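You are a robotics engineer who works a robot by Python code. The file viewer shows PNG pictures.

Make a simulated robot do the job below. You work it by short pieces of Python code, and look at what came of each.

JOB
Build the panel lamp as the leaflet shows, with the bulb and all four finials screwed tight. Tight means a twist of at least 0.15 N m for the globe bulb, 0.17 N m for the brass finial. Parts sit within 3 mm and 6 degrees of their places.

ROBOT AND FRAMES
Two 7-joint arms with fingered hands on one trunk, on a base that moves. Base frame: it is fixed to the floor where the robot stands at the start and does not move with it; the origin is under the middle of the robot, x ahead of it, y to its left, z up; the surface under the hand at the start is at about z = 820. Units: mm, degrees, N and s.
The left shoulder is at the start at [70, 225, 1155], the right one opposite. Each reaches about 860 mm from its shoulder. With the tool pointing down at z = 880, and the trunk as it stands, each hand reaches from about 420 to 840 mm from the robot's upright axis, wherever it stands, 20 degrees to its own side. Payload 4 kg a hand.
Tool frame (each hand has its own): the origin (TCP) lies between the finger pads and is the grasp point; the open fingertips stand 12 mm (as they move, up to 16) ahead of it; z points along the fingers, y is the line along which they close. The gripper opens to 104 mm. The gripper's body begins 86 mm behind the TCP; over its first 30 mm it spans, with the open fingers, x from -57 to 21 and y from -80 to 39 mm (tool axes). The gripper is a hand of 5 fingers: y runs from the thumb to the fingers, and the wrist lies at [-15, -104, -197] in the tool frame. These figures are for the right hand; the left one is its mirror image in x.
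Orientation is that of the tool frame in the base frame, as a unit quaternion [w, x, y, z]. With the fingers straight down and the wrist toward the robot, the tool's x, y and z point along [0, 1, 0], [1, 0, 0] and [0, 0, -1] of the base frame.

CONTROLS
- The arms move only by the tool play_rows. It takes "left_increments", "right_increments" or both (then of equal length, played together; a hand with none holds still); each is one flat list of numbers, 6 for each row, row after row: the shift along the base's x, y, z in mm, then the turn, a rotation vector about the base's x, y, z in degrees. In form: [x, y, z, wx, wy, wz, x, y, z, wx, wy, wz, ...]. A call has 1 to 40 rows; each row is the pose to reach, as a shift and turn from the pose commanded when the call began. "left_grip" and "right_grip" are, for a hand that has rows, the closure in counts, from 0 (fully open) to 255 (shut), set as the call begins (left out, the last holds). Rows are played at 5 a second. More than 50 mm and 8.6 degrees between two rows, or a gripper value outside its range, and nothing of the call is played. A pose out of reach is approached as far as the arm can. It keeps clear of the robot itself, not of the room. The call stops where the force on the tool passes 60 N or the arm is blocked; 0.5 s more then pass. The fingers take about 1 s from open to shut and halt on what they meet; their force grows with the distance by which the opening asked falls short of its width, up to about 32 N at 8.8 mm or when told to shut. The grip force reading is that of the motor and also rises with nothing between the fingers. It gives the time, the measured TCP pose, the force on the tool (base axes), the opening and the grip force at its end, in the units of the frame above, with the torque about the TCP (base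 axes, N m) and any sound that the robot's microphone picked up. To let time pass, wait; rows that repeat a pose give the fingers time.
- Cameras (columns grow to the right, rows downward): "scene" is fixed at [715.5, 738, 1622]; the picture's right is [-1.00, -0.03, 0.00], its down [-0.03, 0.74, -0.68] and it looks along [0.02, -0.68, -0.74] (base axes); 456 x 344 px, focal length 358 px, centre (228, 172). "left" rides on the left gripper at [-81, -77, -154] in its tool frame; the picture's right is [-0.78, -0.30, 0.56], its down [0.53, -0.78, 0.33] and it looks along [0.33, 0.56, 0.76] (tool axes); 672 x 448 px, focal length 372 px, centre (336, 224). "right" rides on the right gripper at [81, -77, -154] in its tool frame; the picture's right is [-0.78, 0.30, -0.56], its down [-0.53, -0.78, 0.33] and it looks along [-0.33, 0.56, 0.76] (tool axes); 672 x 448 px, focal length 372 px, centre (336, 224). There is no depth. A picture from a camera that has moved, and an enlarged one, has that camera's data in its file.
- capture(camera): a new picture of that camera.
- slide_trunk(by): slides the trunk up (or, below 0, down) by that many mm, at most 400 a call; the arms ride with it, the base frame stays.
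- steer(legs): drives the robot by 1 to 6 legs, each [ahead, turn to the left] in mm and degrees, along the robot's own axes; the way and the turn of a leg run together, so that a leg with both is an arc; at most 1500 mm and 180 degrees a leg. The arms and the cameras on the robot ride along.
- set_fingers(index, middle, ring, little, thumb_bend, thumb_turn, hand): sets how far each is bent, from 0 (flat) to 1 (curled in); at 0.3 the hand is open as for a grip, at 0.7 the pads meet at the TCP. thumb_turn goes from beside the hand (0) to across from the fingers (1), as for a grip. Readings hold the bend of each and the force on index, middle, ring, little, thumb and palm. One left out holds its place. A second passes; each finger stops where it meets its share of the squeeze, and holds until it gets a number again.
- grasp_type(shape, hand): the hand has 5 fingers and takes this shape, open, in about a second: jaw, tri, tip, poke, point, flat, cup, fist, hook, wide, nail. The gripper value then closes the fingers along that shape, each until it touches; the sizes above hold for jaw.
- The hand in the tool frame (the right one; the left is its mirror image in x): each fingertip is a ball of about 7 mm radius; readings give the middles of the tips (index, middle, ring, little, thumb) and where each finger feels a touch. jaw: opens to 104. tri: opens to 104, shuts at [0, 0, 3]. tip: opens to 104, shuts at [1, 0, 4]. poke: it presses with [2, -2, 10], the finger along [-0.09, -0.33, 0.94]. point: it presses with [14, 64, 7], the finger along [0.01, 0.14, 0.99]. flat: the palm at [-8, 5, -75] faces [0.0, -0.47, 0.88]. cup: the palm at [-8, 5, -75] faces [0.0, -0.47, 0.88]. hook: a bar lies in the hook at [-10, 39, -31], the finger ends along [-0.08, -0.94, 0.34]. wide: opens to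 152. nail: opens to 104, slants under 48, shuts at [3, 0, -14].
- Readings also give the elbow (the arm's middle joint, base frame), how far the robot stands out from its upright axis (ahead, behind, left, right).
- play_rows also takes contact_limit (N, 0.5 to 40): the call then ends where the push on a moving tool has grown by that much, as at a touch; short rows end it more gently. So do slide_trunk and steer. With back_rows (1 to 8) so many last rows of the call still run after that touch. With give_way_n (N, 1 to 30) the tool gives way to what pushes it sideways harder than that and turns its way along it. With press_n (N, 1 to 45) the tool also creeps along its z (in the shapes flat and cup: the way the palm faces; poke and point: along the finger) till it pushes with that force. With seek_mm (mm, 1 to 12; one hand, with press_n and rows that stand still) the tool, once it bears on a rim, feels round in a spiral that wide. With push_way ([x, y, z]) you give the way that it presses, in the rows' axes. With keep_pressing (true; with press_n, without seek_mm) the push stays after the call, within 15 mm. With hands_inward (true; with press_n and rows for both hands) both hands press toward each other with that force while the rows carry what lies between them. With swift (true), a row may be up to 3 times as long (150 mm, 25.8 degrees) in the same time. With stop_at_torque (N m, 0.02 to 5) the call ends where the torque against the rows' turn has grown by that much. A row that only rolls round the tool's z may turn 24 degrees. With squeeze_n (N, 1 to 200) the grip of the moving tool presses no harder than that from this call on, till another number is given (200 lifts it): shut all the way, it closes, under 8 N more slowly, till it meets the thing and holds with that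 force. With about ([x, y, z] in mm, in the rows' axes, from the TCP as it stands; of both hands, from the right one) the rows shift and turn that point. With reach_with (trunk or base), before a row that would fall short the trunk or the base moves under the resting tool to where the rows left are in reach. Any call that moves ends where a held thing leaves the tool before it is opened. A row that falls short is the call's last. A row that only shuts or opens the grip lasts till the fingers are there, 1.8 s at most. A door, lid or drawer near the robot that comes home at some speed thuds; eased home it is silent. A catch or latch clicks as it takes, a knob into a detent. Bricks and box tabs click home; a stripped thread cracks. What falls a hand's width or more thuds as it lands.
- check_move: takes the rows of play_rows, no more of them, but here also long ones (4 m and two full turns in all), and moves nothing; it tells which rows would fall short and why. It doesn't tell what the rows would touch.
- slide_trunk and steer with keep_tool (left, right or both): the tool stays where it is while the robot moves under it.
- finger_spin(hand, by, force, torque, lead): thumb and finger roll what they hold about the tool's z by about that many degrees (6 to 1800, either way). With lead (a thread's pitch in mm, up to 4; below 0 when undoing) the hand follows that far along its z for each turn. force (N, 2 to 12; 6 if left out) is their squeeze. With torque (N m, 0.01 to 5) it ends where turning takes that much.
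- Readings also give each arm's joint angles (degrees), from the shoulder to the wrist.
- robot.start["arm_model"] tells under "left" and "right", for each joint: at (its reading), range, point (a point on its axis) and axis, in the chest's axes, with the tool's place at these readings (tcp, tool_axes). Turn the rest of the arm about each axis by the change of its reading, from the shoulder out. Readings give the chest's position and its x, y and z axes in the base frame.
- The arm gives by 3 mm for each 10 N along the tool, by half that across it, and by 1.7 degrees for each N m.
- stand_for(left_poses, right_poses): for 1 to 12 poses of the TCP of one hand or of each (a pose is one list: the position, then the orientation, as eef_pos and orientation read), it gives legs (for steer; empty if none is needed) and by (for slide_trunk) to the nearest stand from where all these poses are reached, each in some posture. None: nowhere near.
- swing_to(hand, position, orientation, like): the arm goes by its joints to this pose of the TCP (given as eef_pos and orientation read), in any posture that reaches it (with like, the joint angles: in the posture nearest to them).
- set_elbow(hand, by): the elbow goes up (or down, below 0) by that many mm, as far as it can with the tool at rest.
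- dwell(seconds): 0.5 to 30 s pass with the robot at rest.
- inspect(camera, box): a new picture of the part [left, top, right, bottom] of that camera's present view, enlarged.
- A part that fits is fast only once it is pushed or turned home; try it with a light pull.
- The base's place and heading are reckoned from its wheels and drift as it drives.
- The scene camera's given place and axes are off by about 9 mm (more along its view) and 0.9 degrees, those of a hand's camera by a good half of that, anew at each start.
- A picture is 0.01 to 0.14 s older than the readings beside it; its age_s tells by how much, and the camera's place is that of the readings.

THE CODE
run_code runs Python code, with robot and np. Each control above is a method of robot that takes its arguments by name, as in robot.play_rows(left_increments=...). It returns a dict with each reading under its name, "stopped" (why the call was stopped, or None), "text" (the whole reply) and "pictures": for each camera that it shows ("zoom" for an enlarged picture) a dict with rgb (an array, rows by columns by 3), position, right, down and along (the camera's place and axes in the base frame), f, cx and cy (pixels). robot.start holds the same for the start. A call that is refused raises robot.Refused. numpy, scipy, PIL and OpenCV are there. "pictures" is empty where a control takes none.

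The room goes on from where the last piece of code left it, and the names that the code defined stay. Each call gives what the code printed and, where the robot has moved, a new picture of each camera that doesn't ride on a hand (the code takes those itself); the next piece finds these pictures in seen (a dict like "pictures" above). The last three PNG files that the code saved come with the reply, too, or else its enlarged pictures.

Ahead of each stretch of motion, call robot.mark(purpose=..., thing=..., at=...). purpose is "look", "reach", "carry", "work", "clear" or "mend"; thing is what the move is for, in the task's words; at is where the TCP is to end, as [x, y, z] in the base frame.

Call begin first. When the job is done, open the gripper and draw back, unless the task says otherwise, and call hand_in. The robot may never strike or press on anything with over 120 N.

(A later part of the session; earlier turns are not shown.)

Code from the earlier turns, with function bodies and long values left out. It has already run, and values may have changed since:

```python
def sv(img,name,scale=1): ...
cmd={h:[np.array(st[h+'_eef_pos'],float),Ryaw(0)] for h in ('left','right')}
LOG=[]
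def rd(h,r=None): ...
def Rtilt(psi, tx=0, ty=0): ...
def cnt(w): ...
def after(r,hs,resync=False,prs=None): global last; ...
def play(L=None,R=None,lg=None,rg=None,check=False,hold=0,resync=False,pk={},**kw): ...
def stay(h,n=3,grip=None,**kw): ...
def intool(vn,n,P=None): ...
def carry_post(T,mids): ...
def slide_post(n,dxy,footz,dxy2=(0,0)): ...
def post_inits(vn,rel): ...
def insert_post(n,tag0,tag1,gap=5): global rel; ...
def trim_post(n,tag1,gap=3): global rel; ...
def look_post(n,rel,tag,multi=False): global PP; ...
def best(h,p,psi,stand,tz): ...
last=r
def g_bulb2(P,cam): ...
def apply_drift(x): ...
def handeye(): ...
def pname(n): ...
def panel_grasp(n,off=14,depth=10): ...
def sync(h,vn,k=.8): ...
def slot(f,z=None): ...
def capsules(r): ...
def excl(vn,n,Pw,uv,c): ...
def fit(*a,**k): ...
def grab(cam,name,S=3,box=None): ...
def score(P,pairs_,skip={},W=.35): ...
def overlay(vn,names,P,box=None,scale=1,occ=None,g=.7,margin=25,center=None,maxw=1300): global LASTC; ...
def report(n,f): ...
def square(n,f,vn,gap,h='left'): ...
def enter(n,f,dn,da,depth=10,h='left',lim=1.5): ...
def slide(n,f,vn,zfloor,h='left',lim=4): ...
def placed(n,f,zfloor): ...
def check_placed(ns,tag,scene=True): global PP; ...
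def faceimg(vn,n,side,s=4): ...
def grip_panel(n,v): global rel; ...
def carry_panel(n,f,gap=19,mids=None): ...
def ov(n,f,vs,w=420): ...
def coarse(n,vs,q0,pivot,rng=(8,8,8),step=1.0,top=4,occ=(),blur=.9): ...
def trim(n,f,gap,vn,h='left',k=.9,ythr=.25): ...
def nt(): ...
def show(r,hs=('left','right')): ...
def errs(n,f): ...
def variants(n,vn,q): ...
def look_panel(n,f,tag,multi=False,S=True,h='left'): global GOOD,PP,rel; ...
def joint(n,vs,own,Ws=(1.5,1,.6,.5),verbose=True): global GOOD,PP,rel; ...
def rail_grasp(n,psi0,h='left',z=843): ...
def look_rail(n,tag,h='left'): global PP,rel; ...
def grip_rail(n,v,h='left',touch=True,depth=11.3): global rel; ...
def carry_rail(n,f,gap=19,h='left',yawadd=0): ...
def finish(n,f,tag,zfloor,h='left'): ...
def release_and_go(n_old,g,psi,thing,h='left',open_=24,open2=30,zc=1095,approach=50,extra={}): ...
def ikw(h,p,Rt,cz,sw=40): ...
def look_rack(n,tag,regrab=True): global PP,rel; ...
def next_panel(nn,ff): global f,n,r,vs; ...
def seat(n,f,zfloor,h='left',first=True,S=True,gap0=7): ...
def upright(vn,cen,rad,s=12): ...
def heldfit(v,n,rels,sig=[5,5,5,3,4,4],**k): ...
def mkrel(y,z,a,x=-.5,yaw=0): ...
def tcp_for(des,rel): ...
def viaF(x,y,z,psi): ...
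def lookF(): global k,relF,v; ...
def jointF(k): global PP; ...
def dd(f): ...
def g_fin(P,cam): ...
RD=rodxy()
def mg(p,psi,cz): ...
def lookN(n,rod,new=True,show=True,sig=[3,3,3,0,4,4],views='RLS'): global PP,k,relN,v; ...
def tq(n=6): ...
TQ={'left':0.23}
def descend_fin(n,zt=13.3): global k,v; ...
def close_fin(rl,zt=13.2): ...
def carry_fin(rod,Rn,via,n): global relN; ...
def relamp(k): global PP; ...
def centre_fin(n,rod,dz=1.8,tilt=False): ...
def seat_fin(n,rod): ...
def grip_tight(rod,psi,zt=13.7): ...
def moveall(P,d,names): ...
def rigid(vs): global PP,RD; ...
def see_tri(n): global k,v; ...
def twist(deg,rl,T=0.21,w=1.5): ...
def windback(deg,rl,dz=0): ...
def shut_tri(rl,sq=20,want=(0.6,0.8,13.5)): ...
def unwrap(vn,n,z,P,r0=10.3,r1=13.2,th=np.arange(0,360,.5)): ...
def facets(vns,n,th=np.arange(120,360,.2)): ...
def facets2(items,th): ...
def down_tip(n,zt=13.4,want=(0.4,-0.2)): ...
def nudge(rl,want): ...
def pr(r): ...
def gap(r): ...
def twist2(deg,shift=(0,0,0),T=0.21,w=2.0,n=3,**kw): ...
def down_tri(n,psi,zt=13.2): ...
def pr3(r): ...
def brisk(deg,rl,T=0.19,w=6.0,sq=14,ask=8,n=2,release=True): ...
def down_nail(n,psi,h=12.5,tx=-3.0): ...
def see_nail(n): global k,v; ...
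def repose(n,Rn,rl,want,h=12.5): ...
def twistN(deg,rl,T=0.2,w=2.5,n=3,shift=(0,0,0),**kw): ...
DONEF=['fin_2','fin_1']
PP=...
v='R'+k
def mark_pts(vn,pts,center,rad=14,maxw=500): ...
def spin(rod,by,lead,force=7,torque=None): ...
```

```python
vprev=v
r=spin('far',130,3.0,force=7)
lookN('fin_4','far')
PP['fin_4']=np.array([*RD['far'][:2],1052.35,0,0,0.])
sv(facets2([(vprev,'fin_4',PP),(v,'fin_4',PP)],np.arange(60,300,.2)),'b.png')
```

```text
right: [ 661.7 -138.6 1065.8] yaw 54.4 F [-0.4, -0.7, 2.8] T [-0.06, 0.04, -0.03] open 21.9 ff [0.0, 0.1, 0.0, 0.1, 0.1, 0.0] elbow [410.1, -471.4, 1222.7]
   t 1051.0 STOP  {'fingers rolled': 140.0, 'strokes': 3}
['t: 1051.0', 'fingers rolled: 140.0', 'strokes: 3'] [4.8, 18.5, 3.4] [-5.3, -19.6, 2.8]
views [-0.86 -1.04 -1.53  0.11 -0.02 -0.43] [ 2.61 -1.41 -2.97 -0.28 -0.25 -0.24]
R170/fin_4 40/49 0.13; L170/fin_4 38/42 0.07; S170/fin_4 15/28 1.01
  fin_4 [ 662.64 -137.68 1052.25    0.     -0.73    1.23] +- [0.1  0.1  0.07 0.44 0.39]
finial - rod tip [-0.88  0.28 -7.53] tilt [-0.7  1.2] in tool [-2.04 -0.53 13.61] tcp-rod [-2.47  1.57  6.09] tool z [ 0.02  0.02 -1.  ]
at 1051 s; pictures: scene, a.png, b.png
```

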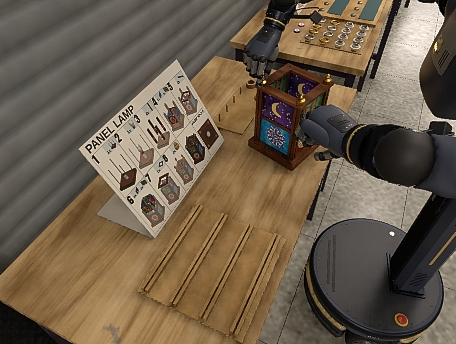

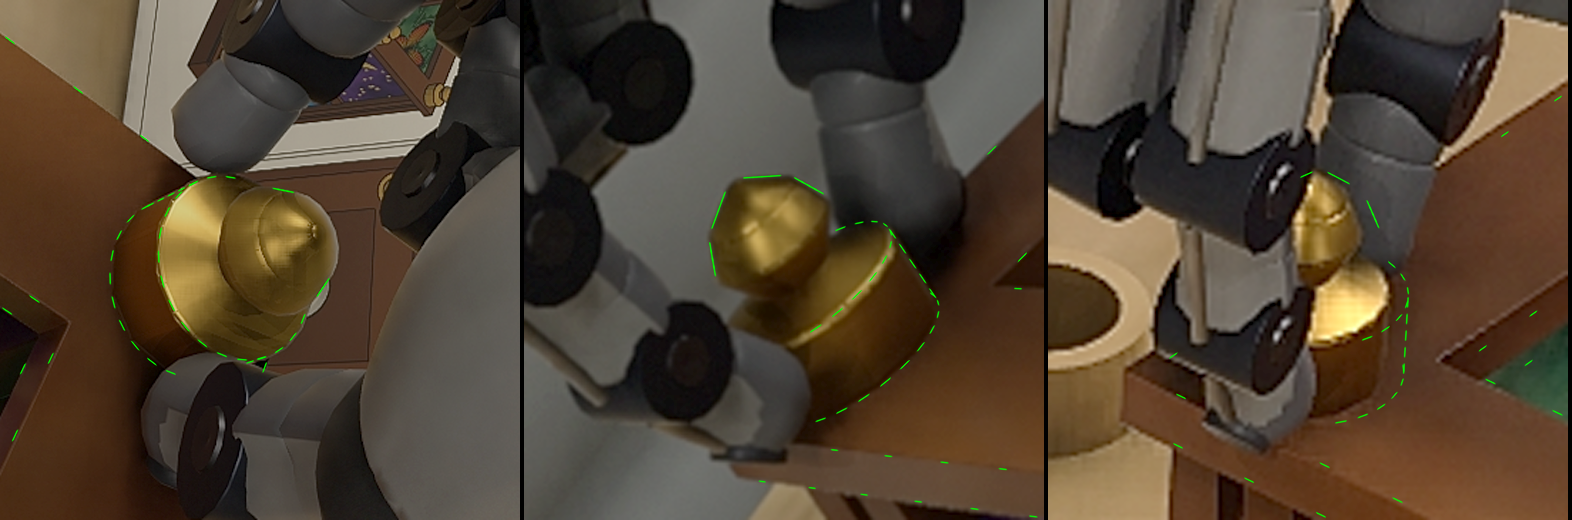

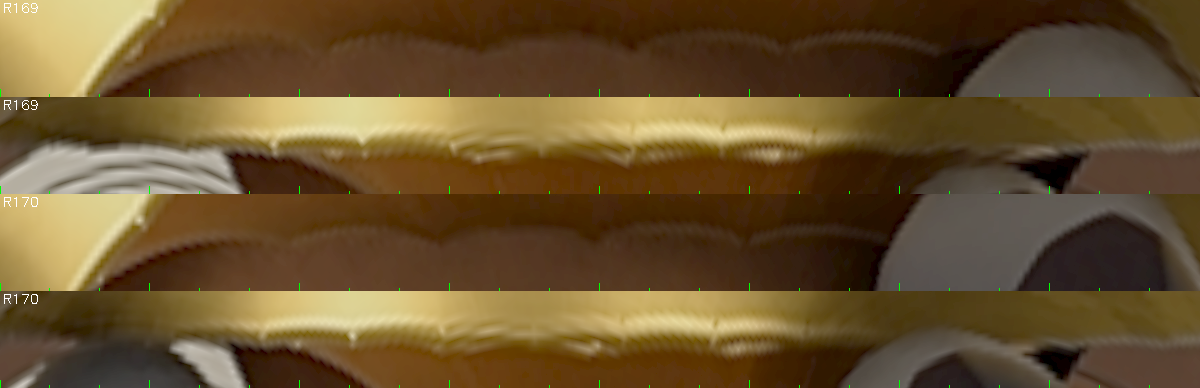

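```python
DONEF.append('fin_4'); print(DONEF)
p0=cmd['right'][0].copy()
robot.mark(purpose='clear',thing='brass finial',at=[664.0,-138.0,1100.0])
r=play(R=[(p0+[0,0,16],None,6),([664,-138,1100],Rtilt(63.4,0),12)],rg=cnt(33))
k=nt(); grab('scene','S'+k,S=6,box=[228,30,372,180]); rigid('S'+k)
r=robot.grasp_type(shape='nail',hand='right'); after(r,['right'])
rl=see_nail('fin_4')
sv(facets2([(v,'fin_4',PP)],np.arange(60,300,.2)),'b.png')
```

```text
['fin_2', 'fin_1', 'fin_4']
right: [ 666.6 -137.7 1100.1] yaw 63.5 F [-0.3, -0.2, 0.1] T [-0.04, 0.0, 0.01] open 31.4 ff [0.0, 0.0, 0.1, 0.1, 0.0, 0.0] elbow [427.6, -464.4, 1238.5]
frame_ [ 1.95 -0.19 -0.55]; lamp_ [ 1.94 -0.05 -0.51]; post_1 [-1.12  0.55  0.  ]; post_2 [-1.02  0.57  0.  ]; post_3 [ 1.28 -0.35  0.  ]; post_4 [ 1.8 -0.4  0. ]; fin_2 [2.94 0.57 0.  ]; fin_1 [2.06 1.3  0.  ]; fin_4 [ 2.07 -0.14  0.  ]; 
-> [ 1.63  0.01 -0.36]
frame_ [ 0.33 -0.2  -0.2 ]; lamp_ [ 0.28 -0.03 -0.11]; post_1 [ 0.48 -0.9   0.  ]; post_2 [0.35 0.32 0.  ]; post_3 [-0.16 -0.28  0.  ]; post_4 [ 0.64 -0.38  0.  ]; fin_2 [0.74 0.51 0.  ]; fin_1 [0.48 0.73 0.  ]; fin_4 [0.39 0.4  0.  ]; 
-> [ 0.33  0.01 -0.13]
S171/frame_ 135/143 0.14
  frame_ [ 573.14 -146.85 1044.94   49.9    -0.01    0.05] +- [0.09 0.1  0.09]
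[ 573.7  -146.98  850.93   50.17    0.01    0.06] {'far': array([ 665.55, -138.71, 1059.78]), 'left': array([ 565.62,  -55.36, 1059.89]), 'near': array([ 482.27, -155.29, 1059.96]), 'right': array([ 582.2 , -238.64, 1059.85])}
right: [ 666.6 -137.5 1100.1] yaw 63.5 F [-0.6, 0.0, -0.9] T [-0.03, 0.02, -0.02] open 97.8 ff [0.0, 0.1, 0.0, 0.0, 0.1, 0.0] elbow [427.6, -464.4, 1238.5]
axis at 12.5 mm in tool [ 0.23 -1.97 35.15] tips [[0.3, 56.7, 2.8], [-0.4, -59.3, 2.1]] tip heights [np.float64(44.9), np.float64(45.5)] None None
at 1058 s; pictures: scene, a.png, b.png
```

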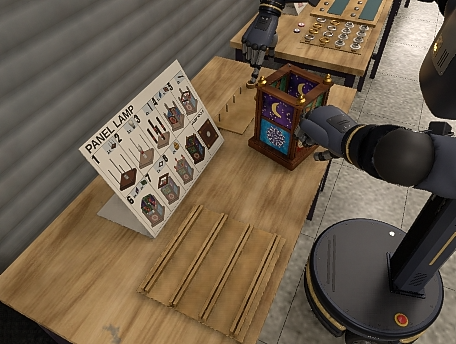

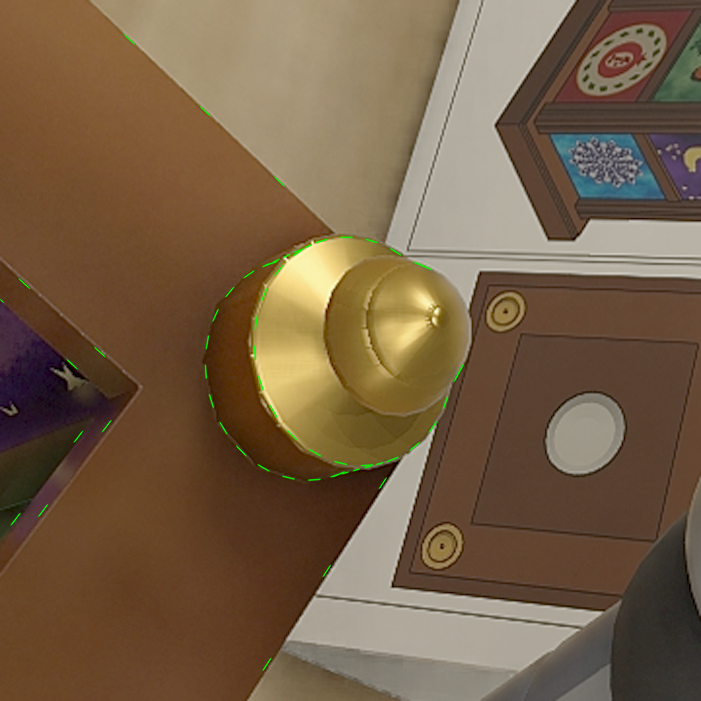

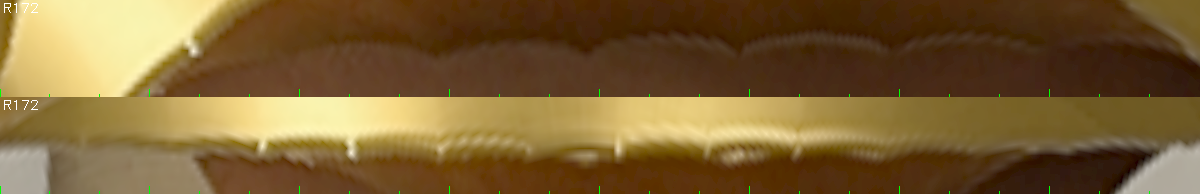

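```python
robot.mark(purpose='reach',thing='brass finial',at=[668.0,-139.5,1050.0])
want=np.array([3.4,-0.6,-14.8])
d=cmd['right'][1]@(rl-want)
p0=cmd['right'][0].copy(); tg=p0+d
r=play(R=[(tg+[0,0,22],None,5),(tg,None,4)],rg=cnt(31),hold=2,contact_limit=2.5,pk=dict(ease=1.5))
rl=see_nail('fin_4')
```

```text
right: [ 667.5 -140.7 1050.3] yaw 63.5 F [-0.6, 0.3, -0.6] T [0.0, 0.02, -0.03] open 31.9 ff [0.0, 0.0, 0.0, 0.0, 0.1, 0.0] elbow [419.5, -464.8, 1215.9]
axis at 12.5 mm in tool [  3.48  -0.44 -15.01] tips [[2.1, 22.5, -13.8], [1.3, -23.6, -15.3]] tip heights [np.float64(11.3), np.float64(12.7)] None None
at 1061 s; pictures: scene, a.png
```

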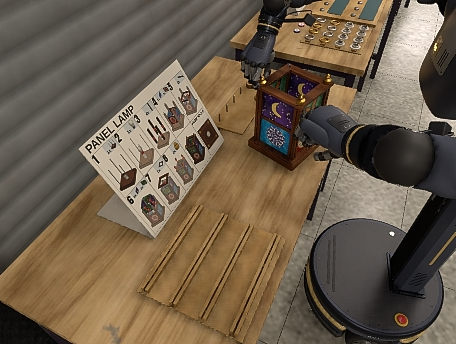

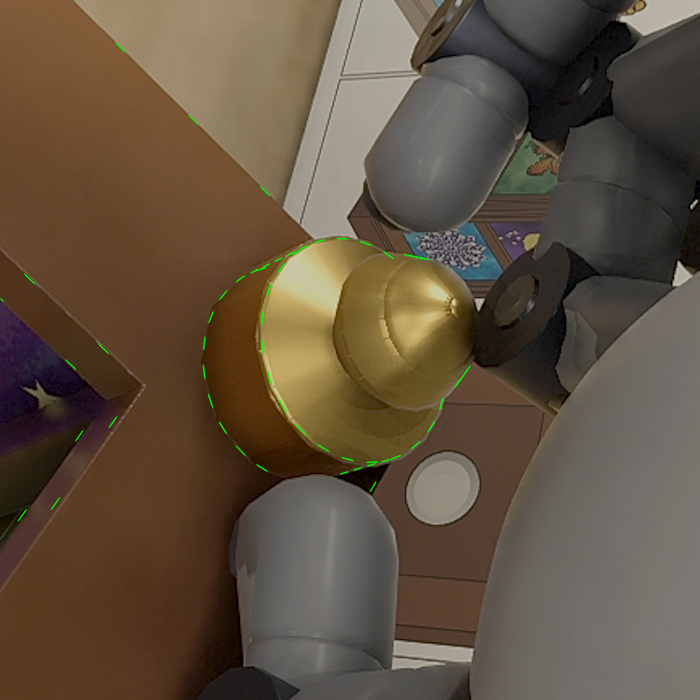

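```python
robot.mark(purpose='work',thing='brass finial',at=[667.5,-140.7,1050.3])
r=stay('right',3,grip=cnt(8),squeeze_n=27); pr(r)
vprev=v; rl=see_nail('fin_4')
```

```text
right: [ 667.8 -140.5 1052.8] yaw 63.4 F [-2.0, -3.4, 4.6] T [0.04, 0.02, -0.02] open 16.9 ff [21.6, 0.1, 0.0, 0.0, 25.3, 0.1] elbow [420.3, -462.9, 1215.1]
  tips [[14.3, 13.6, -15.2], [1.9, -16.2, -13.9]] touch [[11.2, 8.3, -8.4], [3.5, -12.4, -9.2]] mean F [-0.8, -1.82, 1.75] grip 27.4
axis at 12.5 mm in tool [  2.88   0.85 -12.71] tips [[14.3, 13.6, -15.2], [1.9, -16.2, -13.9]] tip heights [np.float64(15.0), np.float64(13.6)] None [[11.2, 8.3, -8.4], None, None, None, [3.5, -12.4, -9.2]]
at 1063 s; pictures: scene, a.png
```

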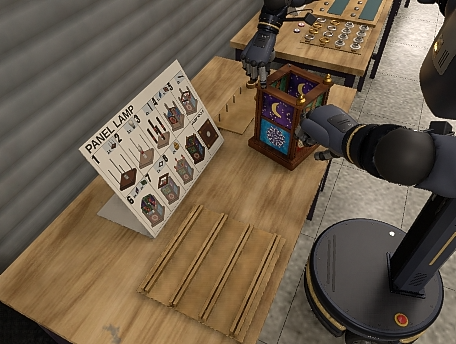

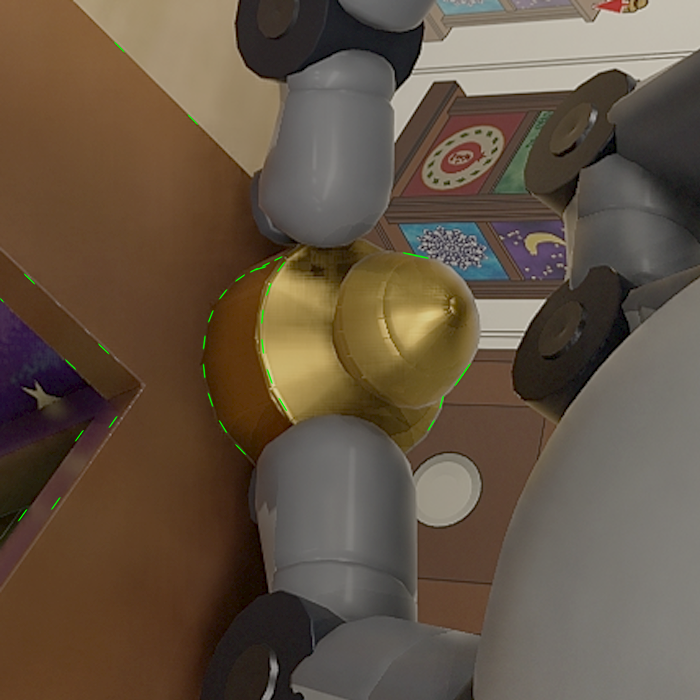

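```python
sv(facets2([(vprev,'fin_4',PP),(v,'fin_4',PP)],np.arange(60,300,.2)),'b.png')
print(PP['v_'+v].round(2),PP['v_'+vprev].round(2))
for x in LOG:
    if 910<x['t']<950 and x.get('right_shape')=='nail':
        print(x['t'],x['right_eef_pos'],round(float(np.degrees(np.arctan2(*rd('right',x)[1][[1,0],1]))),1),x['right_fingertips'][0],x['right_fingertips'][4],x['right_wrist_torque'][2],x['right_opening'],[x['right_finger forces'][i] for i in (0,4)])
```

```text
[ 1.02 -0.89 -0.13  0.01  0.01  0.04] [-0.61 -0.5  -0.55 -0.    0.04  0.06]
913.3 [481.3, -155.7, 1078.4] 110.1 [1.6, 24.0, -12.7] [2.5, -25.4, -15.3] -0.02 33.2 [0.0, 0.0]
915.5 [481.7, -154.2, 1049.6] 108.3 [1.6, 24.0, -12.7] [2.5, -25.4, -15.3] 0.01 33.2 [0.0, 0.0]
916.6 [480.9, -154.6, 1052.4] 108.2 [3.2, 15.3, -15.7] [2.2, -18.2, -15.3] -0.03 21.0 [9.7, 10.4]
917.9 [483.2, -155.4, 1049.4] 108.3 [2.9, 21.2, -14.2] [2.7, -21.4, -14.7] 0.02 28.4 [0.0, 0.0]
919.2 [484.0, -155.2, 1050.4] 107.9 [4.5, 15.9, -14.8] [2.9, -16.8, -15.4] -0.08 17.7 [17.3, 17.2]
923.2 [486.0, -158.1, 1051.2] 84.5 [3.7, 16.6, -13.2] [0.5, -17.5, -14.7] 0.12 17.4 [11.9, 16.3]
923.7 [486.0, -158.1, 1051.2] 84.5 [3.7, 16.6, -13.2] [2.8, -16.9, -14.9] 0.15 17.4 [11.8, 14.3]
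924.2 [485.9, -158.1, 1051.3] 84.4 [3.7, 16.6, -13.2] [2.6, -16.4, -15.0] 0.12 17.4 [12.4, 14.5]
924.7 [485.9, -158.1, 1051.3] 84.4 [3.7, 16.6, -13.2] [2.6, -16.4, -15.0] 0.16 17.4 [12.3, 14.5]
925.4 [485.8, -158.1, 1051.4] 84.5 [2.4, 16.0, -12.7] [3.9, -17.0, -14.2] 0.2 17.3 [22.5, 25.3]
927.9 [487.9, -158.4, 1052.3] 72.7 [2.7, 15.5, -15.0] [4.0, -16.6, -14.3] 0.04 15.8 [21.2, 24.2]
928.4 [487.7, -158.3, 1052.5] 72.2 [2.9, 15.6, -13.1] [4.0, -16.6, -14.3] 0.02 15.4 [22.2, 24.0]
930.8 [487.5, -158.4, 1052.8] 72.1 [1.6, 22.1, -14.4] [2.8, -23.3, -14.5] 0.02 30.3 [0.1, 0.1]
932.7 [480.7, -154.1, 1049.5] 97.1 [1.6, 22.1, -14.4] [2.8, -23.3, -14.5] 0.02 30.2 [0.1, 0.1]
933.5 [482.4, -156.8, 1049.8] 97.1 [1.6, 22.1, -14.4] [2.8, -23.3, -14.5] -0.02 30.2 [0.0, 0.0]
934.8 [480.5, -156.4, 1050.3] 97.2 [3.1, 16.4, -14.0] [1.5, -16.7, -15.1] 0.12 18.4 [22.1, 24.4]
936.9 [480.9, -156.3, 1050.6] 92.4 [3.4, 16.5, -14.0] [1.5, -16.7, -15.1] 0.18 18.2 [22.4, 23.4]
937.4 [480.9, -156.3, 1050.6] 92.4 [3.4, 16.5, -14.0] [1.5, -16.7, -15.1] 0.2 18.2 [22.4, 23.5]
937.9 [480.9, -156.3, 1050.6] 92.4 [3.4, 16.5, -14.0] [1.5, -16.7, -15.1] 0.2 18.2 [22.5, 23.4]
938.4 [480.9, -156.3, 1050.6] 92.4 [3.4, 16.5, -14.0] [1.5, -16.7, -15.1] 0.22 18.2 [22.5, 23.5]
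938.9 [481.9, -156.1, 1050.3] 92.4 [3.4, 16.5, -14.0] [1.9, -16.7, -15.4] 0.3 18.2 [22.5, 23.9]
940.2 [482.4, -155.8, 1049.8] 92.1 [1.7, 22.2, -13.6] [2.1, -23.0, -15.3] 0.0 31.0 [0.1, 0.0]
943.0 [565.0, -55.1, 1060.9] 71.7 [1.7, 22.2, -13.6] [2.1, -23.0, -15.3] -0.01 31.0 [0.0, 0.0]
944.5 [565.3, -56.0, 1051.4] 71.7 [1.7, 22.2, -13.6] [2.1, -23.0, -15.3] 0.0 31.0 [0.1, 0.0]
945.9 [566.2, -58.1, 1051.5] 71.4 [6.6, 15.5, -13.7] [2.8, -16.3, -14.6] -0.06 18.9 [21.1, 23.1]
946.4 [566.1, -58.1, 1051.7] 71.4 [6.6, 15.5, -13.7] [2.8, -16.3, -14.6] -0.07 17.7 [21.2, 23.7]
at 1063 s; pictures: b.png
```

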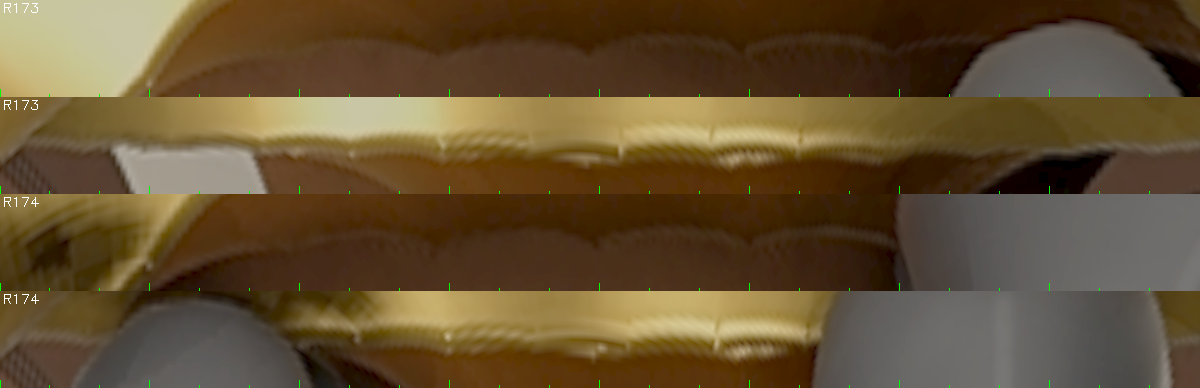

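```python
robot.mark(purpose='mend',thing='brass finial',at=[668.0,-140.0,1050.3])
r=stay('right',1,grip=cnt(31)); pr(r)
rl=see_nail('fin_4')
pn,Rn=repose('fin_4',Rtilt(75,0),rl,[3.3,-0.4,-15.2])
print(pn-cmd['right'][0])
r=play(R=[(pn,Rn,2)],hold=1,pk=dict(w=4,ease=.8))
rl=see_nail('fin_4')
```

```text
right: [ 668.4 -140.8 1051.9] yaw 63.4 F [-0.1, -0.4, 0.0] T [0.01, -0.01, -0.01] open 31.4 ff [0.1, 0.1, 0.1, 0.0, 0.1, 0.1] elbow [419.8, -461.2, 1216.9]
  tips [[2.2, 21.8, -14.8], [2.2, -23.7, -15.2]] touch None mean F [-1.1, -0.12, 1.08] grip 0.0
axis at 12.5 mm in tool [  3.45  -0.23 -13.47] tips [[2.2, 21.8, -14.8], [2.2, -23.7, -15.2]] tip heights [np.float64(13.9), np.float64(14.2)] None None
[ 0.1   0.87 -1.73]
right: [ 668.  -140.3 1048.5] yaw 74.9 F [2.1, 0.0, 0.5] T [-0.02, 0.03, -0.01] open 30.7 ff [0.1, 0.4, 0.0, 0.0, 0.1, 0.0] elbow [428.9, -451.1, 1211.5]
axis at 12.5 mm in tool [  2.79  -0.32 -16.3 ] tips [[2.2, 21.8, -14.8], [1.8, -23.2, -14.7]] tip heights [np.float64(11.0), np.float64(10.9)] None None
at 1066 s; pictures: scene, a.png
```

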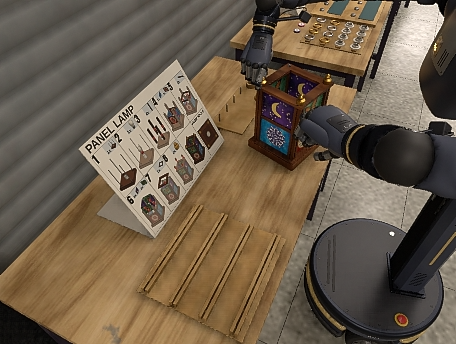

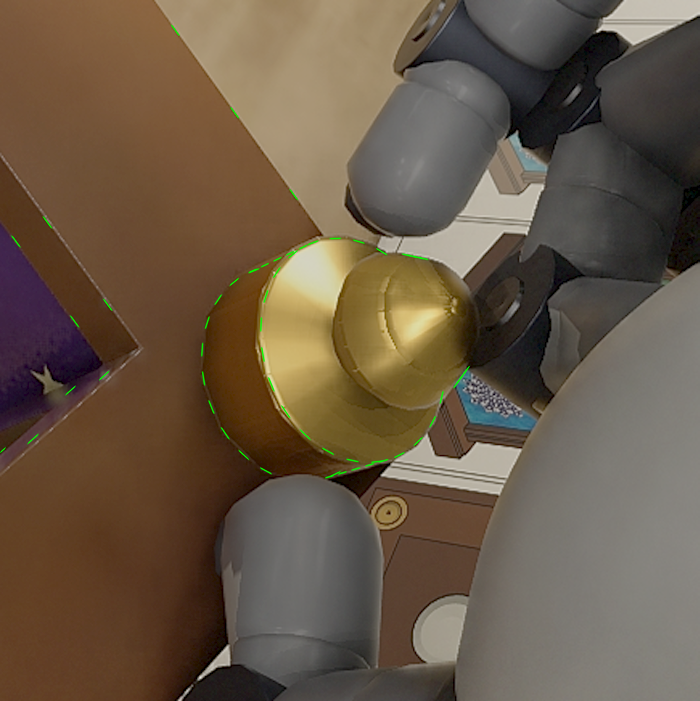

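```python
robot.mark(purpose='work',thing='brass finial',at=[668.0,-140.3,1049.5])
r=stay('right',1,grip=cnt(8),squeeze_n=7); pr(r)
T=r.get('right_touch')
if T and T[0] and T[4] and abs(T[0][0]-2.8)<3.5 and abs(T[4][0]-2.8)<3.5:
    r=stay('right',2,grip=cnt(8),squeeze_n=27); pr(r)
vprev=v; rl=see_nail('fin_4')
```

```text
right: [ 668.2 -140.7 1048.5] yaw 74.9 F [0.1, -0.6, 0.4] T [0.02, 0.0, 0.05] open 20.8 ff [3.5, 0.0, 0.1, 0.0, 4.8, 0.0] elbow [427.5, -454.2, 1208.4]
  tips [[2.8, 16.8, -13.8], [2.8, -17.4, -14.3]] touch [[3.1, 11.6, -14.8], [2.2, -11.6, -14.5]] mean F [-0.08, -0.96, 0.26] grip 6.6
right: [ 668.7 -140.6 1049. ] yaw 75.3 F [-1.1, -3.1, 1.1] T [-0.02, -0.02, -0.09] open 17.9 ff [22.6, 0.1, 0.0, 0.0, 24.9, 0.0] elbow [426.8, -451.6, 1209.3]
  tips [[2.8, 15.7, -13.1], [3.4, -17.6, -15.3]] touch [[2.9, 11.9, -12.3], [1.5, -11.8, -11.0]] mean F [-0.04, -2.08, -0.24] grip 27.1
axis at 12.5 mm in tool [  3.18   0.57 -16.11] tips [[2.8, 15.7, -13.1], [3.4, -17.6, -15.3]] tip heights [np.float64(9.5), np.float64(11.7)] None [[2.9, 11.9, -12.3], None, None, None, [1.5, -11.8, -11.0]]
at 1068 s; pictures: scene, a.png
```

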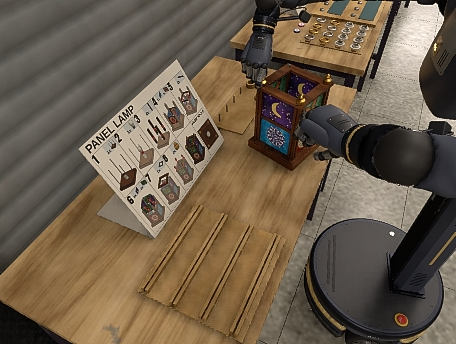

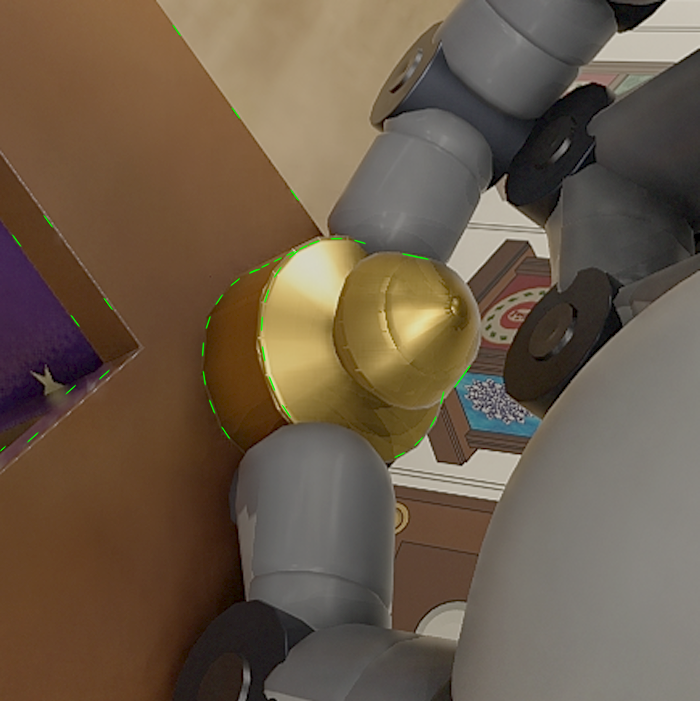

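```python
rl2=np.array([3.1,0.3,-15.0])
r,TT=twistN(24,rl2,T=0.29,w=1.5,n=2,contact_limit=5)
def phase(n,vs):
    global v,k
    rl=see_nail(n); sv(facets2([(x,n,PP) for x in vs+[v]],np.arange(60,300,.2)),'b.png'); return rl
v0=v; rl=phase('fin_4',[v0])
```

```text
right: [ 668.2 -141.9 1048.5] yaw 51.6 F [-1.9, -3.3, -1.1] T [0.13, -0.05, 0.23] open 17.7 ff [22.1, 0.0, 0.0, 0.1, 26.6, 0.0] elbow [413.4, -467.0, 1214.2]
None
  tips [[2.8, 15.7, -13.1], [1.7, -16.5, -14.8]] touch [[2.1, 11.4, -8.9], [3.1, -13.1, -14.3]] mean F None grip 27.1
right: [ 668.2 -141.9 1048.5] yaw 51.6 F [-1.1, -2.7, -0.2] T [0.13, -0.06, 0.19] open 17.7 ff [22.4, 0.0, 0.1, 0.0, 26.4, 0.0] elbow [413.4, -467.0, 1214.2]
  tips [[2.8, 15.7, -13.1], [1.7, -16.5, -14.8]] touch [[2.2, 11.2, -8.7], [3.3, -12.4, -14.8]] mean F [-0.79, -2.36, 0.02] grip 26.9
right: [ 668.2 -141.9 1048.5] yaw 51.6 F [-0.6, -3.3, -0.9] T [0.14, -0.05, 0.17] open 17.7 ff [22.4, 0.0, 0.1, 0.0, 26.3, 0.0] elbow [413.4, -467.0, 1214.2]
  tips [[2.8, 15.7, -13.1], [1.7, -16.5, -14.8]] touch [[1.6, 11.0, -8.5], [3.0, -12.6, -14.6]] mean F [-0.88, -2.81, -0.34] grip 27.1
twist [np.float64(0.219), np.float64(0.182), np.float64(0.161)] 0.187
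axis at 12.5 mm in tool [  4.05  -0.1  -16.32] tips [[2.8, 15.7, -13.1], [1.7, -16.5, -14.8]] tip heights [np.float64(9.3), np.float64(10.9)] None [[1.6, 11.0, -8.5], None, None, None, [3.0, -12.6, -14.6]]
at 1073 s; pictures: scene, a.png, b.png
```

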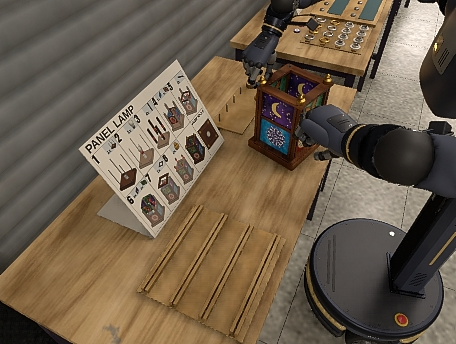

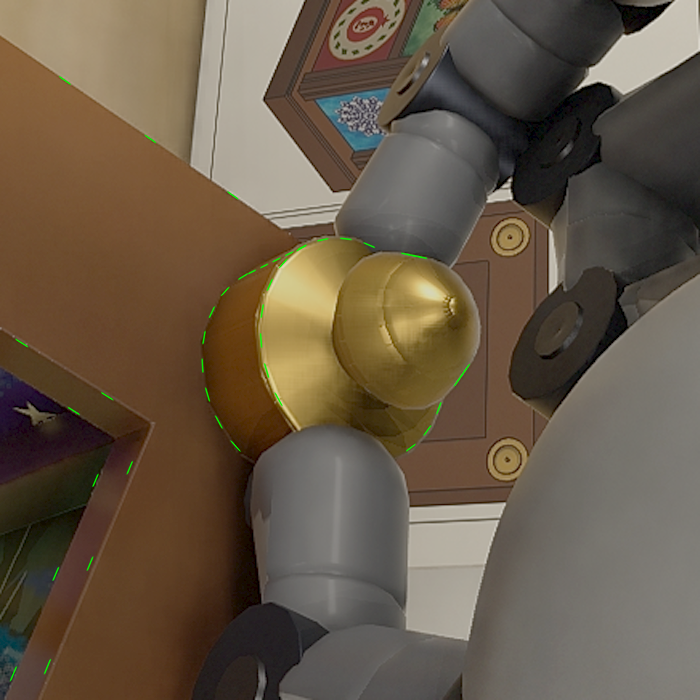

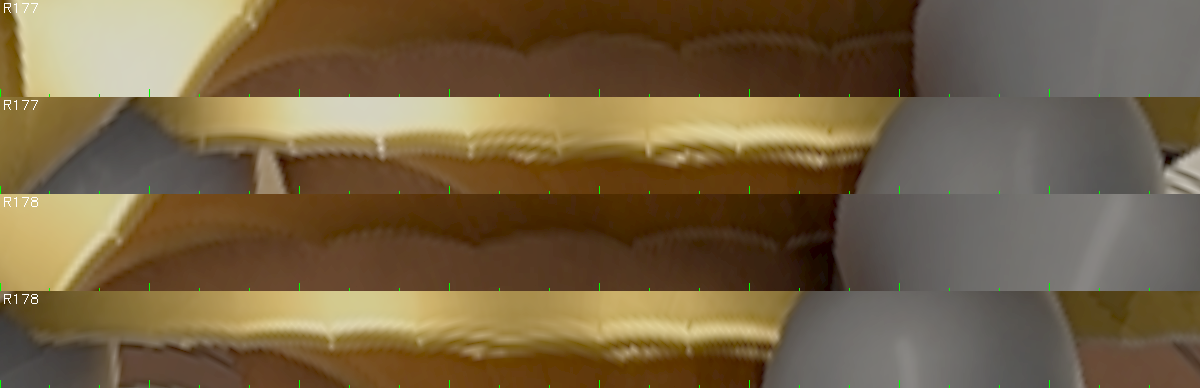

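```python
rl2=np.array([3.6,0.0,-15.0])
r,TT=twistN(12,rl2,T=0.10,w=1.2,n=3,shift=(0,-0.3,0),contact_limit=5)
v0=v; rl=phase('fin_4',[v0])
```

```text
right: [ 667.8 -143.1 1048.9] yaw 39.6 F [1.5, -2.9, 0.2] T [0.11, -0.03, 0.31] open 17.1 ff [23.2, 0.0, 0.1, 0.1, 26.0, 0.0] elbow [413.9, -468.4, 1210.8]
None
  tips [[2.8, 15.7, -13.1], [1.7, -16.5, -14.8]] touch [[2.0, 10.3, -8.7], [4.8, -12.3, -13.2]] mean F None grip 27.2
right: [ 667.8 -143.1 1048.9] yaw 39.4 F [0.9, -3.2, 0.3] T [0.11, -0.05, 0.27] open 17.1 ff [23.0, 0.0, 0.1, 0.0, 26.1, 0.0] elbow [413.9, -468.4, 1210.8]
  tips [[2.8, 15.7, -13.1], [1.7, -16.5, -14.8]] touch [[2.2, 10.7, -8.5], [4.6, -11.4, -12.8]] mean F [1.06, -3.4, -0.18] grip 27.3
right: [ 667.8 -143.1 1048.9] yaw 39.4 F [1.5, -3.5, 0.0] T [0.14, -0.06, 0.24] open 17.1 ff [22.9, 0.1, 0.1, 0.1, 26.0, 0.0] elbow [413.9, -468.4, 1210.8]
  tips [[2.8, 15.7, -13.1], [1.7, -16.5, -14.8]] touch [[1.9, 11.5, -9.7], [5.0, -12.4, -13.0]] mean F [0.71, -3.02, 0.1] grip 27.3
right: [ 667.8 -143.1 1048.9] yaw 39.4 F [1.2, -2.9, -1.0] T [0.11, -0.06, 0.28] open 17.1 ff [22.9, 0.0, 0.0, 0.1, 25.9, 0.0] elbow [413.9, -468.4, 1210.8]
  tips [[2.8, 15.7, -13.1], [1.7, -16.5, -14.8]] touch [[1.9, 10.7, -8.9], [4.5, -11.7, -12.9]] mean F [0.79, -3.02, 0.18] grip 26.5
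twist [np.float64(0.307), np.float64(0.265), np.float64(0.236), np.float64(0.276)] 0.271
axis at 12.5 mm in tool [  4.73   0.29 -16.27] tips [[2.8, 15.7, -13.1], [1.7, -16.5, -14.8]] tip heights [np.float64(9.5), np.float64(10.8)] None [[1.9, 10.7, -8.9], None, None, None, [4.5, -11.7, -12.9]]
at 1078 s; pictures: scene, a.png, b.png
```

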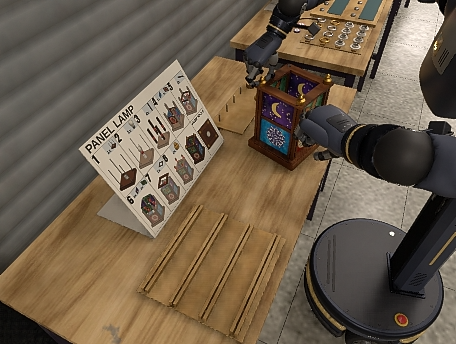

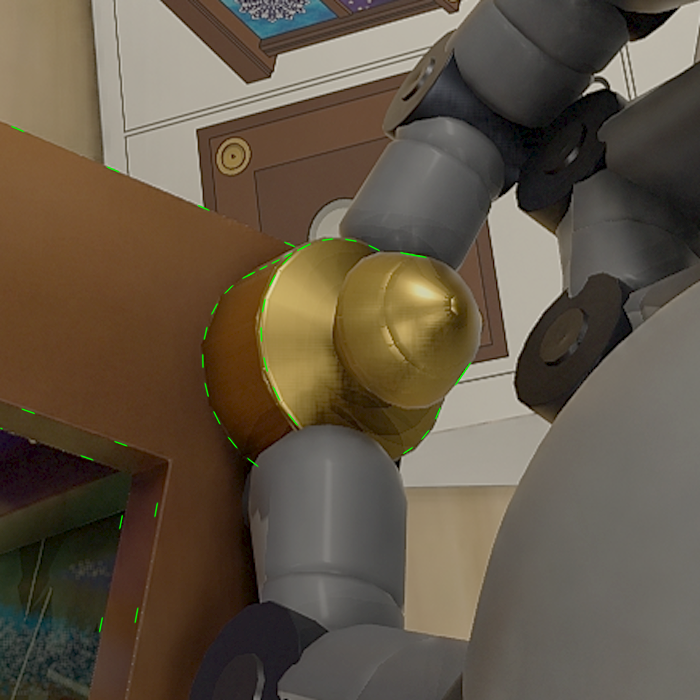

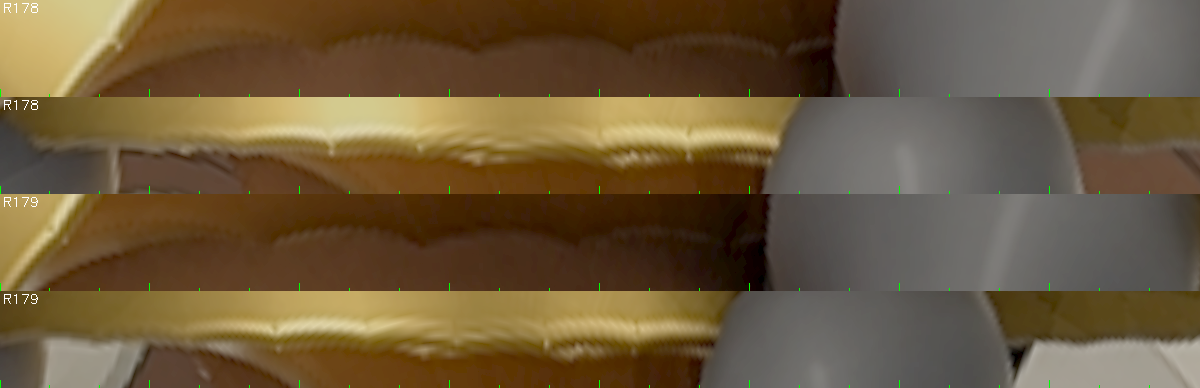

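```python
TQ['far']=0.27
robot.mark(purpose='clear',thing='brass finial',at=[668.0,-143.0,1102.0])
r=stay('right',1,grip=cnt(33)); pr(r)
assert not r.get('right_touch') or not (r['right_touch'][0] or r['right_touch'][4])
p0=cmd['right'][0].copy()
r=play(R=[(p0+[0,0,22],None,8),([p0[0],p0[1],1102],None,16)])
f3=PP['fin_3'][:3]
robot.mark(purpose='reach',thing='brass finial',at=[663.4,-388.4,841.0])
r=robot.grasp_type(shape='tip',hand='right'); after(r,['right'])
WP=[([672,-200,1108],Rtilt(42,-1),35),([674,-290,1085],Rtilt(46,-2),40),([666,-372,1000],Rtilt(50,-2),40),([f3[0],f3[1],930],Rtilt(50,-2),30),([f3[0],f3[1],878],Rtilt(50,-2),16)]
if play(R=WP,check=True):
    r=play(R=WP,rg=cnt(33),hold=1)
    k=nt(); v='R'+k; grab('right',v); PP['v_'+v]=np.zeros(6)
    PP=fit(PP,[(v,'fin_3')],{'fin_3':[5,5,.3,0,0,0]},Ws=(4,3,2,1.2,.6),occ=['fin_3'])
    sv(overlay(v,['fin_3'],PP,center=(PP['fin_3'][:3]+[0,0,10],60),maxw=700),'a.png')
    print(intool(v,'fin_3')[0], last['right_fingertips'])
    grab('scene','S'+k,S=6,box=[228,30,372,180]); rigid('S'+k)
```

```text
right: [ 667.4 -142.2 1049.3] yaw 39.2 F [-0.6, 0.5, 0.6] T [0.01, 0.01, -0.03] open 33.5 ff [0.0, 0.1, 0.0, 0.1, 0.0, 0.0] elbow [409.1, -471.4, 1215.4]
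  tips [[1.6, 24.0, -12.9], [1.0, -24.6, -14.6]] touch None mean F [-0.06, -1.07, -0.1] grip 0.1
right: [ 667.3 -139.8 1102.4] yaw 39.2 F [0.5, 0.9, -0.4] T [-0.01, 0.02, -0.04] open 33.5 ff [0.0, 0.1, 0.0, 0.0, 0.0, 0.0] elbow [420.8, -471.0, 1242.1]
right: [ 667.5 -139.9 1102.1] yaw 39.2 F [0.4, -0.3, 0.1] T [-0.01, -0.03, 0.01] open 97.6 ff [0.0, 0.1, 0.1, 0.0, 0.0, 0.0] elbow [421.2, -466.7, 1241.3]
15 rows: ['every row is in reach']
right: [ 664.8 -388.3  878. ] yaw 50.1 F [0.6, 0.4, -0.3] T [-0.02, 0.03, 0.01] open 31.9 ff [0.1, 0.0, 0.0, 0.0, 0.0, 0.1] elbow [309.5, -523.0, 1160.6]
R180/fin_3 43/52 0.07
  fin_3 [ 664.37 -388.05  827.39    0.      0.      0.  ] +- [0.18 0.06 0.27]
[ 1.18 -2.8  49.51] [[0.1, 24.0, 4.6], [-9.0, -3.8, -47.5], [-25.6, -6.8, -55.6], [-36.7, -7.7, -63.0], [-0.5, -23.6, 3.0]]
frame_ [ 0.04  0.04 -0.03]; lamp_ [-0.01 -0.01 -0.01]; post_1 [ 0.16 -0.81  0.  ]; post_2 [-0.03  0.98  0.  ]; post_3 [-0.36 -0.2   0.  ]; post_4 [ 0.48 -0.39  0.  ]; fin_2 [0.27 0.5  0.  ]; fin_1 [0.23 0.58 0.  ]; fin_4 [-0.01  0.54  0.  ]; 
-> [ 0.05  0.12 -0.  ]
frame_ [-0.01 -0.08 -0.02]; lamp_ [-0.05 -0.12 -0.01]; post_1 [ 0.11 -0.83  0.  ]; post_2 [-0.07  0.95  0.  ]; post_3 [-0.39 -0.23  0.  ]; post_4 [ 0.45 -0.37  0.  ]; fin_2 [0.21 0.39 0.  ]; fin_1 [0.19 0.45 0.  ]; fin_4 [-0.06  0.44  0.  ]; 
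-> [ 0.  0. -0.]
S180/frame_ 135/142 0.14
  frame_ [ 573.18 -146.8  1044.94   49.87   -0.01    0.05] +- [0.09 0.1  0.09]
[ 573.76 -146.86  850.93   50.16    0.01    0.06] {'far': array([ 665.6 , -138.6 , 1059.78]), 'left': array([ 565.68,  -55.24, 1059.89]), 'near': array([ 482.33, -155.16, 1059.96]), 'right': array([ 582.24, -238.52, 1059.85])}
at 1086 s; pictures: scene, a.png
```

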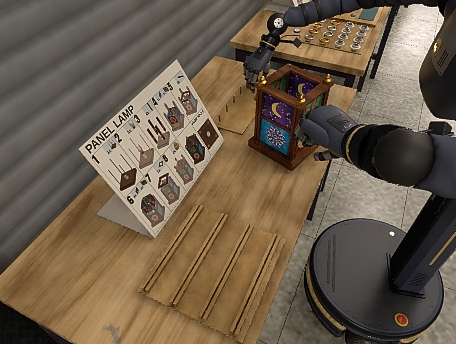

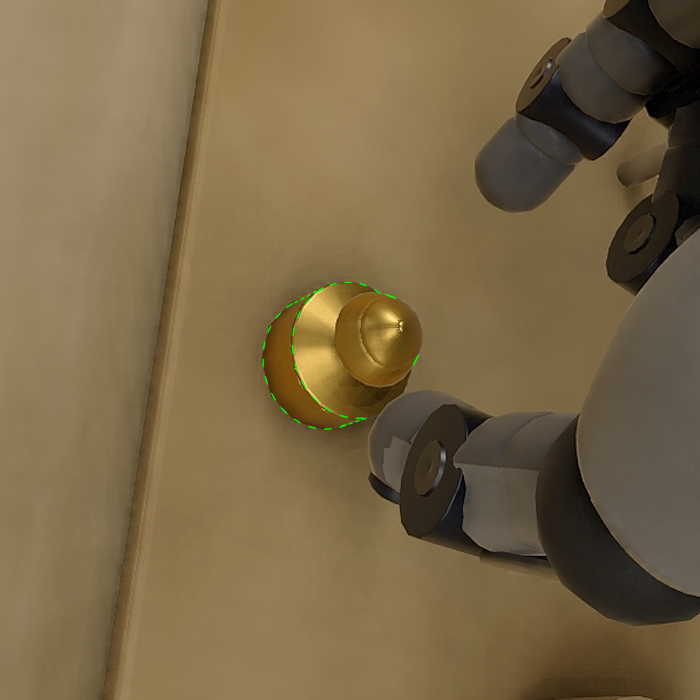

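```python
robot.mark(purpose='reach',thing='brass finial',at=[664.4,-388.0,841.0])
rl=descend_fin('fin_3',zt=13.6)
```

```text
right: [ 662.5 -387.6  841.3] yaw 50.2 F [-0.3, -0.2, 0.3] T [-0.01, -0.01, -0.02] open 31.9 ff [0.0, 0.0, 0.0, 0.1, 0.0, 0.0] elbow [311.6, -510.0, 1142.2]
in tool [-0.13 -0.88 14.22] None None
at 1089 s; pictures: scene, a.png
```

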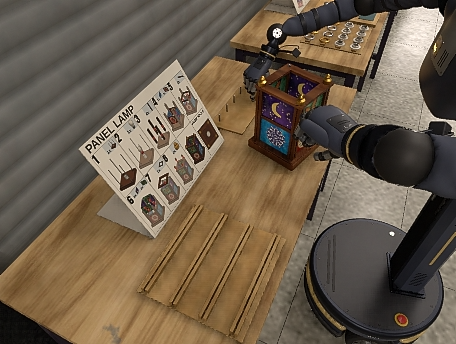

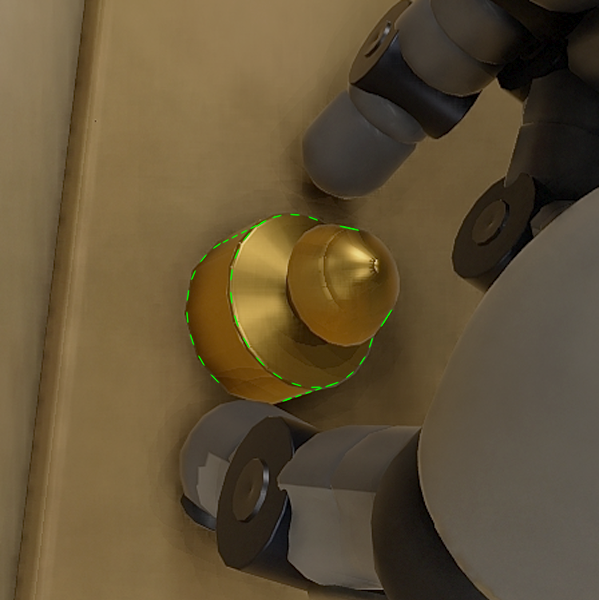

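```python
ok=close_fin(rl,zt=13.45); print(ok)
k=nt(); v='R'+k; grab('right',v); PP['v_'+v]=np.zeros(6)
Pq=fit(dict(PP),[(v,'fin_3')],{'fin_3':[3,3,.5,0,3,3]},Ws=(3,2,1.2,.6),occ=['fin_3'])
print(intool(v,'fin_3',Pq))
sv(overlay(v,['fin_3'],Pq,center=(PP['fin_3'][:3]+[0,0,10],40),maxw=600),'a.png')
```

```text
right: [ 664.  -389.4  840.8] yaw 50.1 F [0.1, -0.5, 2.2] T [-0.04, 0.09, 0.04] open 31.9 ff [0.0, 0.0, 0.0, 0.0, 1.9, 0.0] elbow [315.4, -512.2, 1139.5]
right: [ 662.4 -388.4  841.3] yaw 50.1 F [-0.7, 0.1, -0.7] T [0.03, 0.01, -0.04] open 20.6 ff [7.3, 0.0, 0.0, 0.0, 7.6, 0.0] elbow [311.7, -511.4, 1141.3]
[1.0, 17.4, 4.2] [-0.3, -16.2, 2.6] [[0.7, 11.4, 1.8], None, None, None, [-0.2, -10.5, 1.8]] [-0.23, -0.35, 1.35]
False
R182/fin_3 33/43 0.09
  fin_3 [ 665.72 -387.51  827.81    0.     -1.42    0.17] +- [0.32 0.17 0.4  0.73 0.81]
(array([ 0.3 ,  1.23, 13.12]), array([[-0.77,  0.64,  0.02],
       [ 0.64,  0.77,  0.06],
       [ 0.02,  0.05, -1.  ]]))
at 1091 s; pictures: scene, a.png
```

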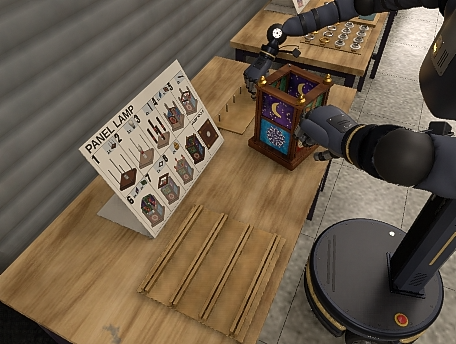

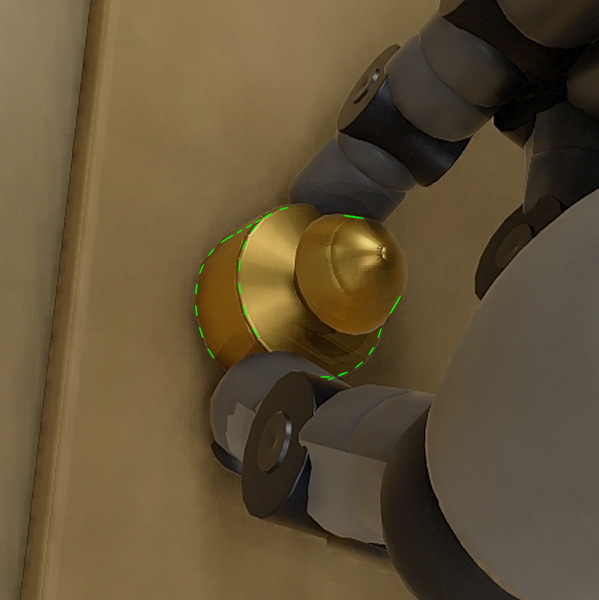

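```python
r=carry_fin('right',Rtilt(55,-2),[([654,-368,1005],Rtilt(52,-2),35),([626,-312,1084],Rtilt(54,-2),35),([596,-263,1099],Rtilt(55,-2),25)],'fin_3')
```

```text
18 rows: ['every row is in reach']
right: [ 584.2 -239.  1078. ] yaw 55.3 F [-0.7, -0.5, 0.1] T [0.0, -0.01, 0.01] open 20.9 ff [7.1, 0.1, 0.1, 0.0, 7.0, 0.1] elbow [305.0, -549.6, 1233.7]
None [[0.8, 12.0, 1.9], None, None, None, [0.6, -10.5, 2.1]] [71.0, 59.4, -69.8, 117.8, 89.9, -59.3, -10.4] [160.0, -180.0]
views [-0.4  -0.23 -0.16  0.05  0.06  0.03] [-1.04  0.06 -0.48 -0.05 -0.08 -0.02]
R183/fin_3 33/41 0.16; L183/fin_3 35/39 0.10; S183/fin_3 26/27 0.14
  fin_3 [ 584.07 -236.55 1066.53    0.     -0.43   -0.15] +- [0.07 0.11 0.06 0.41 0.28]
finial - rod tip [1.83 1.97 6.68] tilt [-0.4 -0.1] in tool [ 1.33  0.94 11.78] tcp-rod [ 2.19  0.12 18.42] tool z [ 0.02  0.03 -1.  ]
at 1095 s; pictures: scene, a.png
```

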